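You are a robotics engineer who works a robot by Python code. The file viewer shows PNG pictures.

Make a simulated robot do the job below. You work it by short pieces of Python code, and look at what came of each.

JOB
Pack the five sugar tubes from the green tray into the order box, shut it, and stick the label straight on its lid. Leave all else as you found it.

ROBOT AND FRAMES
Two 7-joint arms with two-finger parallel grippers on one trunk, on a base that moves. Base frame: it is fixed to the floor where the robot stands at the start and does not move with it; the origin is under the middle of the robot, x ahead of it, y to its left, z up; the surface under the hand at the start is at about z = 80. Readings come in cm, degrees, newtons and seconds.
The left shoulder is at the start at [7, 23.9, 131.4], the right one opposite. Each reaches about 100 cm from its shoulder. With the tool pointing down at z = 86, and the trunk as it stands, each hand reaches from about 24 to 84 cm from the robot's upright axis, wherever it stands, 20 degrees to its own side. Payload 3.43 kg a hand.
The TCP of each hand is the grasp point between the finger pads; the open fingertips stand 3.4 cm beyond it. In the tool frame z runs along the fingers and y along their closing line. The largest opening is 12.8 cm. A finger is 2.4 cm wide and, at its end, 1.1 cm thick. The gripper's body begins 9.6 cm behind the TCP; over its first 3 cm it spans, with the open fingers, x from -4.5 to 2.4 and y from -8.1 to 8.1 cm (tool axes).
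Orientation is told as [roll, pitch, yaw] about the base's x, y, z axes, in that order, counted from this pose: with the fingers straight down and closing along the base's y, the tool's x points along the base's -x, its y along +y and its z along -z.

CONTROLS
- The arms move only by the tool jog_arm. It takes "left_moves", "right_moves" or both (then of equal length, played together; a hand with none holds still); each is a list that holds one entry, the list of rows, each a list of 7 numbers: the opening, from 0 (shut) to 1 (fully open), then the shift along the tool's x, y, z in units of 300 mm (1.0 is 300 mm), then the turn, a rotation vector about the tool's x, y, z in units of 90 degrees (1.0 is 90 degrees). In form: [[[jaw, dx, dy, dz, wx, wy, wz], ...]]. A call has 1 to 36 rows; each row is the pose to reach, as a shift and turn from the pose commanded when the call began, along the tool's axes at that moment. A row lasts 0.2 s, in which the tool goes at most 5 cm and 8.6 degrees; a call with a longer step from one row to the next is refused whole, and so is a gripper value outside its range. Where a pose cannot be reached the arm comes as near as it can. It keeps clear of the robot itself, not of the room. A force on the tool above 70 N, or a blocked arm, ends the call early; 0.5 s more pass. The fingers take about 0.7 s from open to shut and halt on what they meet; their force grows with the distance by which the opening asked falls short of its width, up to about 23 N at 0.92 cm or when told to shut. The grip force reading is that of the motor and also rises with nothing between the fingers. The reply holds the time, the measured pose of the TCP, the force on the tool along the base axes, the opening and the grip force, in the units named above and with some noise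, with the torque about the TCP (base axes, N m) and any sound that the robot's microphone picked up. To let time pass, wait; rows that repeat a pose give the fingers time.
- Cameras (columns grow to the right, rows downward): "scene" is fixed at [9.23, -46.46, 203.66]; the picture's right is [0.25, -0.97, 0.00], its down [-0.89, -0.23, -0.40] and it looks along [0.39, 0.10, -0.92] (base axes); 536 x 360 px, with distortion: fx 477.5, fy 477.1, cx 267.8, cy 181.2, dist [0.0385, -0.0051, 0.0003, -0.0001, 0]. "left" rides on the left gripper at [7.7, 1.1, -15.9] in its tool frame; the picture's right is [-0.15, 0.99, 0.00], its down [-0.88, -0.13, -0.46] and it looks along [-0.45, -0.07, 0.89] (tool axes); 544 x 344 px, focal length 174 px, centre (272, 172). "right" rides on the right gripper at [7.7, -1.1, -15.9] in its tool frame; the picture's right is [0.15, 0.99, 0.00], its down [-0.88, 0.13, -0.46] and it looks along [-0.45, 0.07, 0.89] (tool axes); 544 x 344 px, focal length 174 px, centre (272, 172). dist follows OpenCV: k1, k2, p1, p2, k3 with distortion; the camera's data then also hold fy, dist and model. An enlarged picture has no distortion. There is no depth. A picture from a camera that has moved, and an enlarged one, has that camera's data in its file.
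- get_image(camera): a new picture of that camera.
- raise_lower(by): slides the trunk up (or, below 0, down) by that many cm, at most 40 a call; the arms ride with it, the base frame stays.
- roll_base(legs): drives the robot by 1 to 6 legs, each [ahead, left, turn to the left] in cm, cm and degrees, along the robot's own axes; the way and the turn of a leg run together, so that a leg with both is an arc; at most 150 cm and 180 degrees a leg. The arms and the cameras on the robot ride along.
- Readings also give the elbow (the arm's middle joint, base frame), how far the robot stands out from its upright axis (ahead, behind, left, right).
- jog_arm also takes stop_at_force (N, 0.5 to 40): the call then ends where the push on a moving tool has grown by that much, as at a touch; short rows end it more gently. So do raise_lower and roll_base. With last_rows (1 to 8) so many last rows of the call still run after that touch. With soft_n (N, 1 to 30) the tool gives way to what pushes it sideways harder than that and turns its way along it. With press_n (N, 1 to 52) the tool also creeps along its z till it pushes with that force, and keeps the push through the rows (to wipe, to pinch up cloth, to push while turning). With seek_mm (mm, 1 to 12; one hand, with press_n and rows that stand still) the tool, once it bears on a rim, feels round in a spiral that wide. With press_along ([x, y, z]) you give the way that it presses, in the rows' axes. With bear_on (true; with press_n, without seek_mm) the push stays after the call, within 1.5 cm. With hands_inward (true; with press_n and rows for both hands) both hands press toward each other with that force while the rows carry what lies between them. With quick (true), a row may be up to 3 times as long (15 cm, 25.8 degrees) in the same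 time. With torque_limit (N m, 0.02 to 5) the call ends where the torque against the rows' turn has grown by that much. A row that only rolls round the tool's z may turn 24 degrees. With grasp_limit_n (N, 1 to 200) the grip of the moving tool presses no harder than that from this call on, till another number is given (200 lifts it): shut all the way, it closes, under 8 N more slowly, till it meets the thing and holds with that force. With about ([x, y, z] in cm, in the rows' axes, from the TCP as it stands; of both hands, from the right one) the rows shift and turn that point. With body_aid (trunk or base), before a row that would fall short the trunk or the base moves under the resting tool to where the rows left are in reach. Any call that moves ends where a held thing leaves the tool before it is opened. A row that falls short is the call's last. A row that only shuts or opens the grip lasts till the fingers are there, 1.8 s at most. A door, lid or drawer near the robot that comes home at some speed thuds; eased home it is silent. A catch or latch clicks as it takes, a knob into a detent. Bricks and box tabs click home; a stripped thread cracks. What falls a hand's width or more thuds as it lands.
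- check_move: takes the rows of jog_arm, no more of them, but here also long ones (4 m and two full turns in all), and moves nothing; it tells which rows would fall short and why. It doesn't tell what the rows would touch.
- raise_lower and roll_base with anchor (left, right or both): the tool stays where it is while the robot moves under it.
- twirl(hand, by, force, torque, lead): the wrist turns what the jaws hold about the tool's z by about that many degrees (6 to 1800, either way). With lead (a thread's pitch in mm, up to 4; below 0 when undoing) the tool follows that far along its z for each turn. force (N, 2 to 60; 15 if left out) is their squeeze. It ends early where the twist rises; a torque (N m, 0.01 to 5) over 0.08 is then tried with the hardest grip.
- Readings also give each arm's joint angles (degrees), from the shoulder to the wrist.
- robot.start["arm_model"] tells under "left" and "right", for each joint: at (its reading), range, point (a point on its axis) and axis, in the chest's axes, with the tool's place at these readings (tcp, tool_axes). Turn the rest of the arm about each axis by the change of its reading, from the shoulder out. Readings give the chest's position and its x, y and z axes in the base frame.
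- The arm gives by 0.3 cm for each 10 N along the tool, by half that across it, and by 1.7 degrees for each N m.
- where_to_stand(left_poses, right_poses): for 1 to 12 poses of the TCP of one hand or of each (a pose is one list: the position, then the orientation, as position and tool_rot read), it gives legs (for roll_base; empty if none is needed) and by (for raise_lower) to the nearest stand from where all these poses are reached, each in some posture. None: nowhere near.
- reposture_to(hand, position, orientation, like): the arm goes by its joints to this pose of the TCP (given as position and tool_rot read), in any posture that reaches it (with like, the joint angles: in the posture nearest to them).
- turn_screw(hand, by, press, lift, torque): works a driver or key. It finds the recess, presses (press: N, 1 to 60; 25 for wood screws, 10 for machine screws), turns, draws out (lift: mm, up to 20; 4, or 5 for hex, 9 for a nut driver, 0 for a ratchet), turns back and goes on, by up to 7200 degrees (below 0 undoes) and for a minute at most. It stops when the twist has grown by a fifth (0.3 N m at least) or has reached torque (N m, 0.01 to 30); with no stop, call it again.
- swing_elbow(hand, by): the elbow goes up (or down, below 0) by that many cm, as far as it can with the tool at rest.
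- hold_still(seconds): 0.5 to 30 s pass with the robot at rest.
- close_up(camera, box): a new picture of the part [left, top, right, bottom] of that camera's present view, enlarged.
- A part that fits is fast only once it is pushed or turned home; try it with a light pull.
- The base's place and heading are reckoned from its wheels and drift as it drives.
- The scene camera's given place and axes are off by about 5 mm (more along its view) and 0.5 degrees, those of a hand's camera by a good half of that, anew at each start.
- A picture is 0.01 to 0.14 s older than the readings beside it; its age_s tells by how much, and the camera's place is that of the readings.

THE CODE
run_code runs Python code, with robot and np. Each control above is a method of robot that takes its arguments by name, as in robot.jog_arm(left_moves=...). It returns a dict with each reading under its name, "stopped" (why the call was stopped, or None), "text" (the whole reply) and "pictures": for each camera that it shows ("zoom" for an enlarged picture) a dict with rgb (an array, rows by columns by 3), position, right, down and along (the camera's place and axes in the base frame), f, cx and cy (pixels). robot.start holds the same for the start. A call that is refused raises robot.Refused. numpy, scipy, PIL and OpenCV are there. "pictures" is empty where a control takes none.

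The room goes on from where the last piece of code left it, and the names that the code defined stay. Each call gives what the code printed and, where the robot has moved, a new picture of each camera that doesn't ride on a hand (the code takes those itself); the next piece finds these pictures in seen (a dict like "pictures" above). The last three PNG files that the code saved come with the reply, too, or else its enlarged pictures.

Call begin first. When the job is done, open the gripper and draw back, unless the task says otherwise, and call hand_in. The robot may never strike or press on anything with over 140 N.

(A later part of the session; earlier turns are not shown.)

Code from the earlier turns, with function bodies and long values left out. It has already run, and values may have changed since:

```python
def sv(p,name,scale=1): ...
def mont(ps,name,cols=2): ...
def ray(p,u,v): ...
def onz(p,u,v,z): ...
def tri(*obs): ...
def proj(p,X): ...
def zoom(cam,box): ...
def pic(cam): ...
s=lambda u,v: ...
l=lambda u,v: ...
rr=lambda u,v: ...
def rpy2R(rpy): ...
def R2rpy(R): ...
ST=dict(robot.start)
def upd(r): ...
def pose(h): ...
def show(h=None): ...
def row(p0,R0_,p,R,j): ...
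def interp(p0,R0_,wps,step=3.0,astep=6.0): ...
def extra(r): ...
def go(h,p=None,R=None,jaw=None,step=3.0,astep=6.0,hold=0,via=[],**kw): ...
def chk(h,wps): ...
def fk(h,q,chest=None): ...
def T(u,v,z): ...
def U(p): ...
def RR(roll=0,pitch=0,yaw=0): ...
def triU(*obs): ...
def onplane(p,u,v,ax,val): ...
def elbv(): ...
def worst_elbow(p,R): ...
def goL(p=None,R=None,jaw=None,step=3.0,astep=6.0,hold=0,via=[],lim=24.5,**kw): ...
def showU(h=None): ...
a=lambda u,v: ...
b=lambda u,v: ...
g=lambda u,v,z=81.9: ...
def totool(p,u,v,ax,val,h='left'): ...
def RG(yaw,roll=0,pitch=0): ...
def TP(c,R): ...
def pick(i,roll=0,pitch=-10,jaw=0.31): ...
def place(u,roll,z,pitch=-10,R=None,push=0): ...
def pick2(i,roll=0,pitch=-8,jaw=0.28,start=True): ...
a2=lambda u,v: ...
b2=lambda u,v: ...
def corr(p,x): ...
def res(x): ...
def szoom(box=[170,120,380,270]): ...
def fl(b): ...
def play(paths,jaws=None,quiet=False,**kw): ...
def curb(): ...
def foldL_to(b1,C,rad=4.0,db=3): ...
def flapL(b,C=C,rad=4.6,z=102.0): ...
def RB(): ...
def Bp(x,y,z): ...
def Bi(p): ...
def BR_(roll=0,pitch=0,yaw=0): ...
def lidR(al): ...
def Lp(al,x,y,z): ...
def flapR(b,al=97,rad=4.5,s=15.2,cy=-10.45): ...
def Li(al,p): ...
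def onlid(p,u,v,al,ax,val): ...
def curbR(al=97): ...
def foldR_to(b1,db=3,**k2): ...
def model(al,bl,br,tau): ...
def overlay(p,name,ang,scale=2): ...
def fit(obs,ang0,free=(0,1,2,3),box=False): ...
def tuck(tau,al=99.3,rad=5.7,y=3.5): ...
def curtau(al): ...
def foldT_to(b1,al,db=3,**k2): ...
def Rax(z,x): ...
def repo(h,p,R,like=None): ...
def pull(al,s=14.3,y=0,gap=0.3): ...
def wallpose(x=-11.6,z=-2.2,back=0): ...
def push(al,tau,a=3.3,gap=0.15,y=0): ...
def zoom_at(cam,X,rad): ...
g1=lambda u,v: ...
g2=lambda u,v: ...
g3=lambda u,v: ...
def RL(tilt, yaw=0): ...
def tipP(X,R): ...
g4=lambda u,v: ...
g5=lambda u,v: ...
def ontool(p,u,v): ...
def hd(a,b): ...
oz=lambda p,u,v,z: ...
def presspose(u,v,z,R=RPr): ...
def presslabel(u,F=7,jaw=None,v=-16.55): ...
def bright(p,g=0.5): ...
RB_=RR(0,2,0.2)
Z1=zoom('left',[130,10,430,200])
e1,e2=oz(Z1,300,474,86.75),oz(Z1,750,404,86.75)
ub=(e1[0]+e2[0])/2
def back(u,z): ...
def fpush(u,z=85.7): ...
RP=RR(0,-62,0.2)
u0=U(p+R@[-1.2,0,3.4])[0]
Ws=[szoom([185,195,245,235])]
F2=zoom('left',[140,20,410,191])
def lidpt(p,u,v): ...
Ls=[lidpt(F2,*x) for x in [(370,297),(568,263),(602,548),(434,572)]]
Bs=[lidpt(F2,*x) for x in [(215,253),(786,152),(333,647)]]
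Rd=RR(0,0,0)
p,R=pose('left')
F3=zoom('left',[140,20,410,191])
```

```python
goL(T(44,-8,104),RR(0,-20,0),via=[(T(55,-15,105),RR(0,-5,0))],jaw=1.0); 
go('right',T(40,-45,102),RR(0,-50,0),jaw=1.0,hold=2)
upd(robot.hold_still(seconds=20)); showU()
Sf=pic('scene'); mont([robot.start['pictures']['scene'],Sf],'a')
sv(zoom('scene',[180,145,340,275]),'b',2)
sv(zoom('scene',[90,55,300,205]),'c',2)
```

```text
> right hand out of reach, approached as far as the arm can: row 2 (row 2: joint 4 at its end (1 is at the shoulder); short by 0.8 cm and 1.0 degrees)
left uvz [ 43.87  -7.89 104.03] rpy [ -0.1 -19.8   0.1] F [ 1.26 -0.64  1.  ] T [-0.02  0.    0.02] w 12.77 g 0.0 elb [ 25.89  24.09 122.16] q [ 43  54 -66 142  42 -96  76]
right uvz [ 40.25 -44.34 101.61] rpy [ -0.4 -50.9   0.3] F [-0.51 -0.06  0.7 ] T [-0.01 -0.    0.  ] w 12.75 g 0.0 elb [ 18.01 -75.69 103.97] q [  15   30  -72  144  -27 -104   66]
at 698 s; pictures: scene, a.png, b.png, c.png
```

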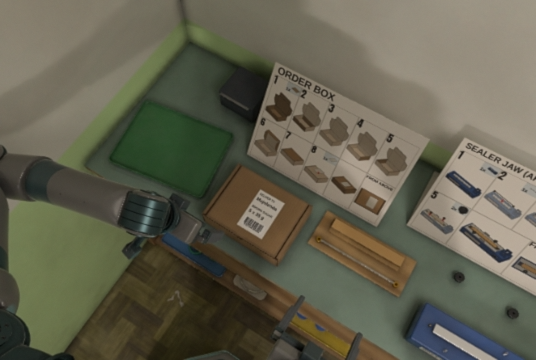

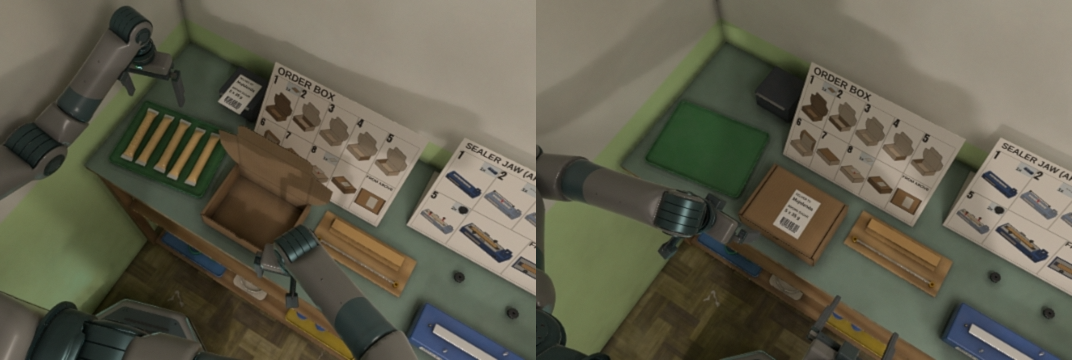

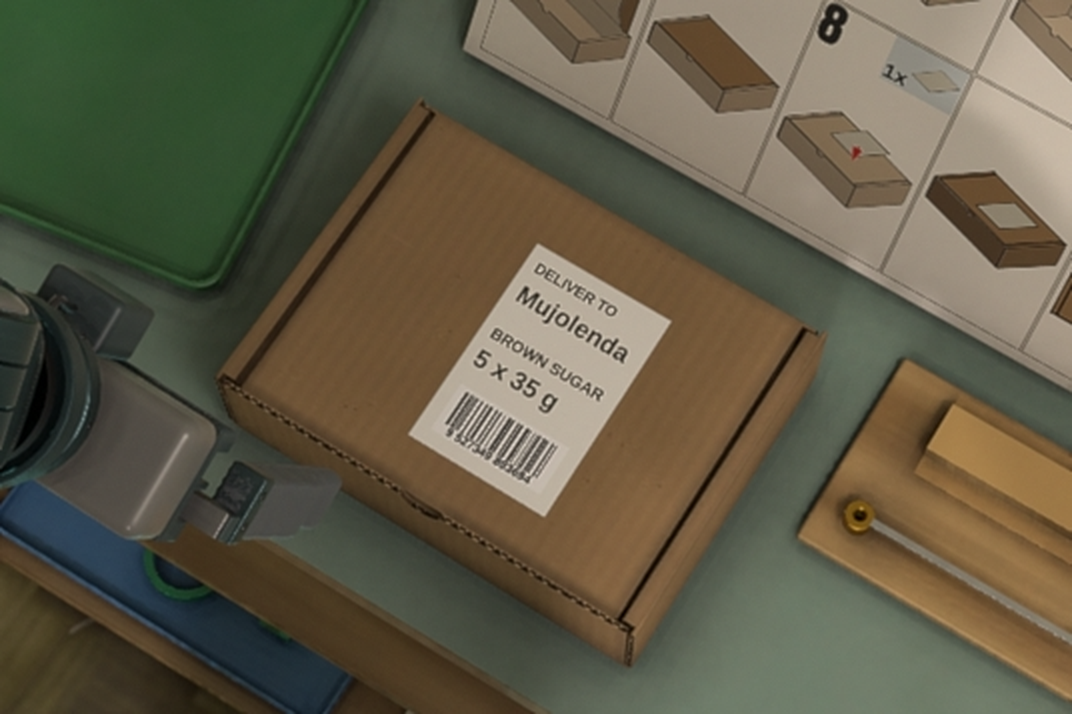

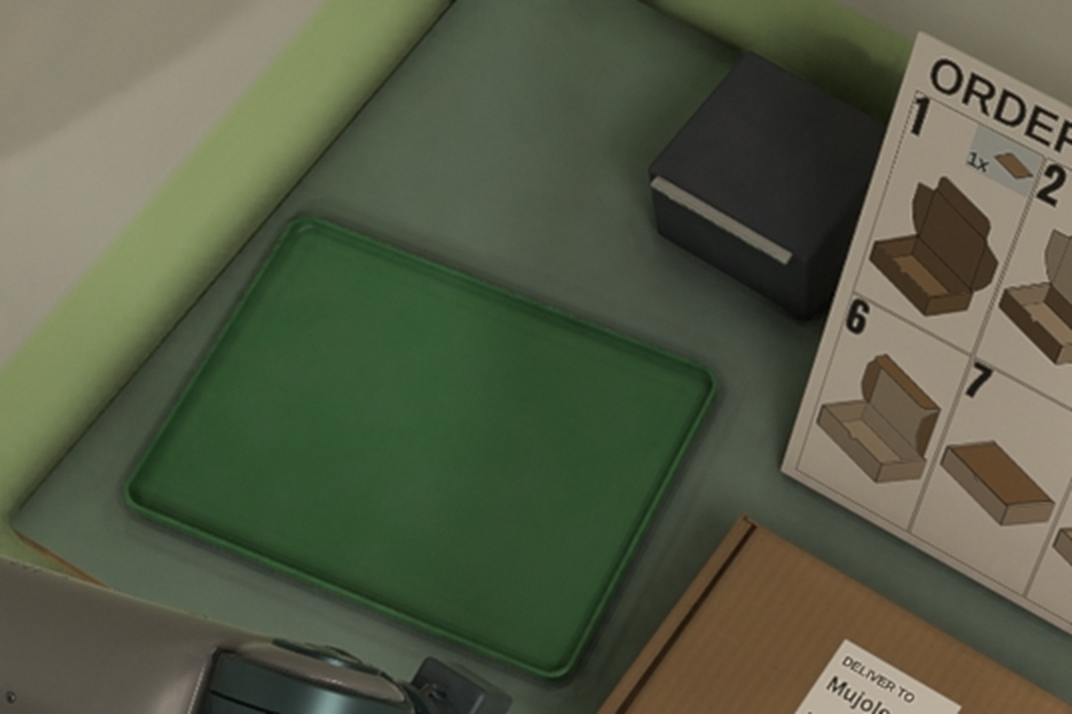

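Request:
hand_in()

```text
Handed in.
```

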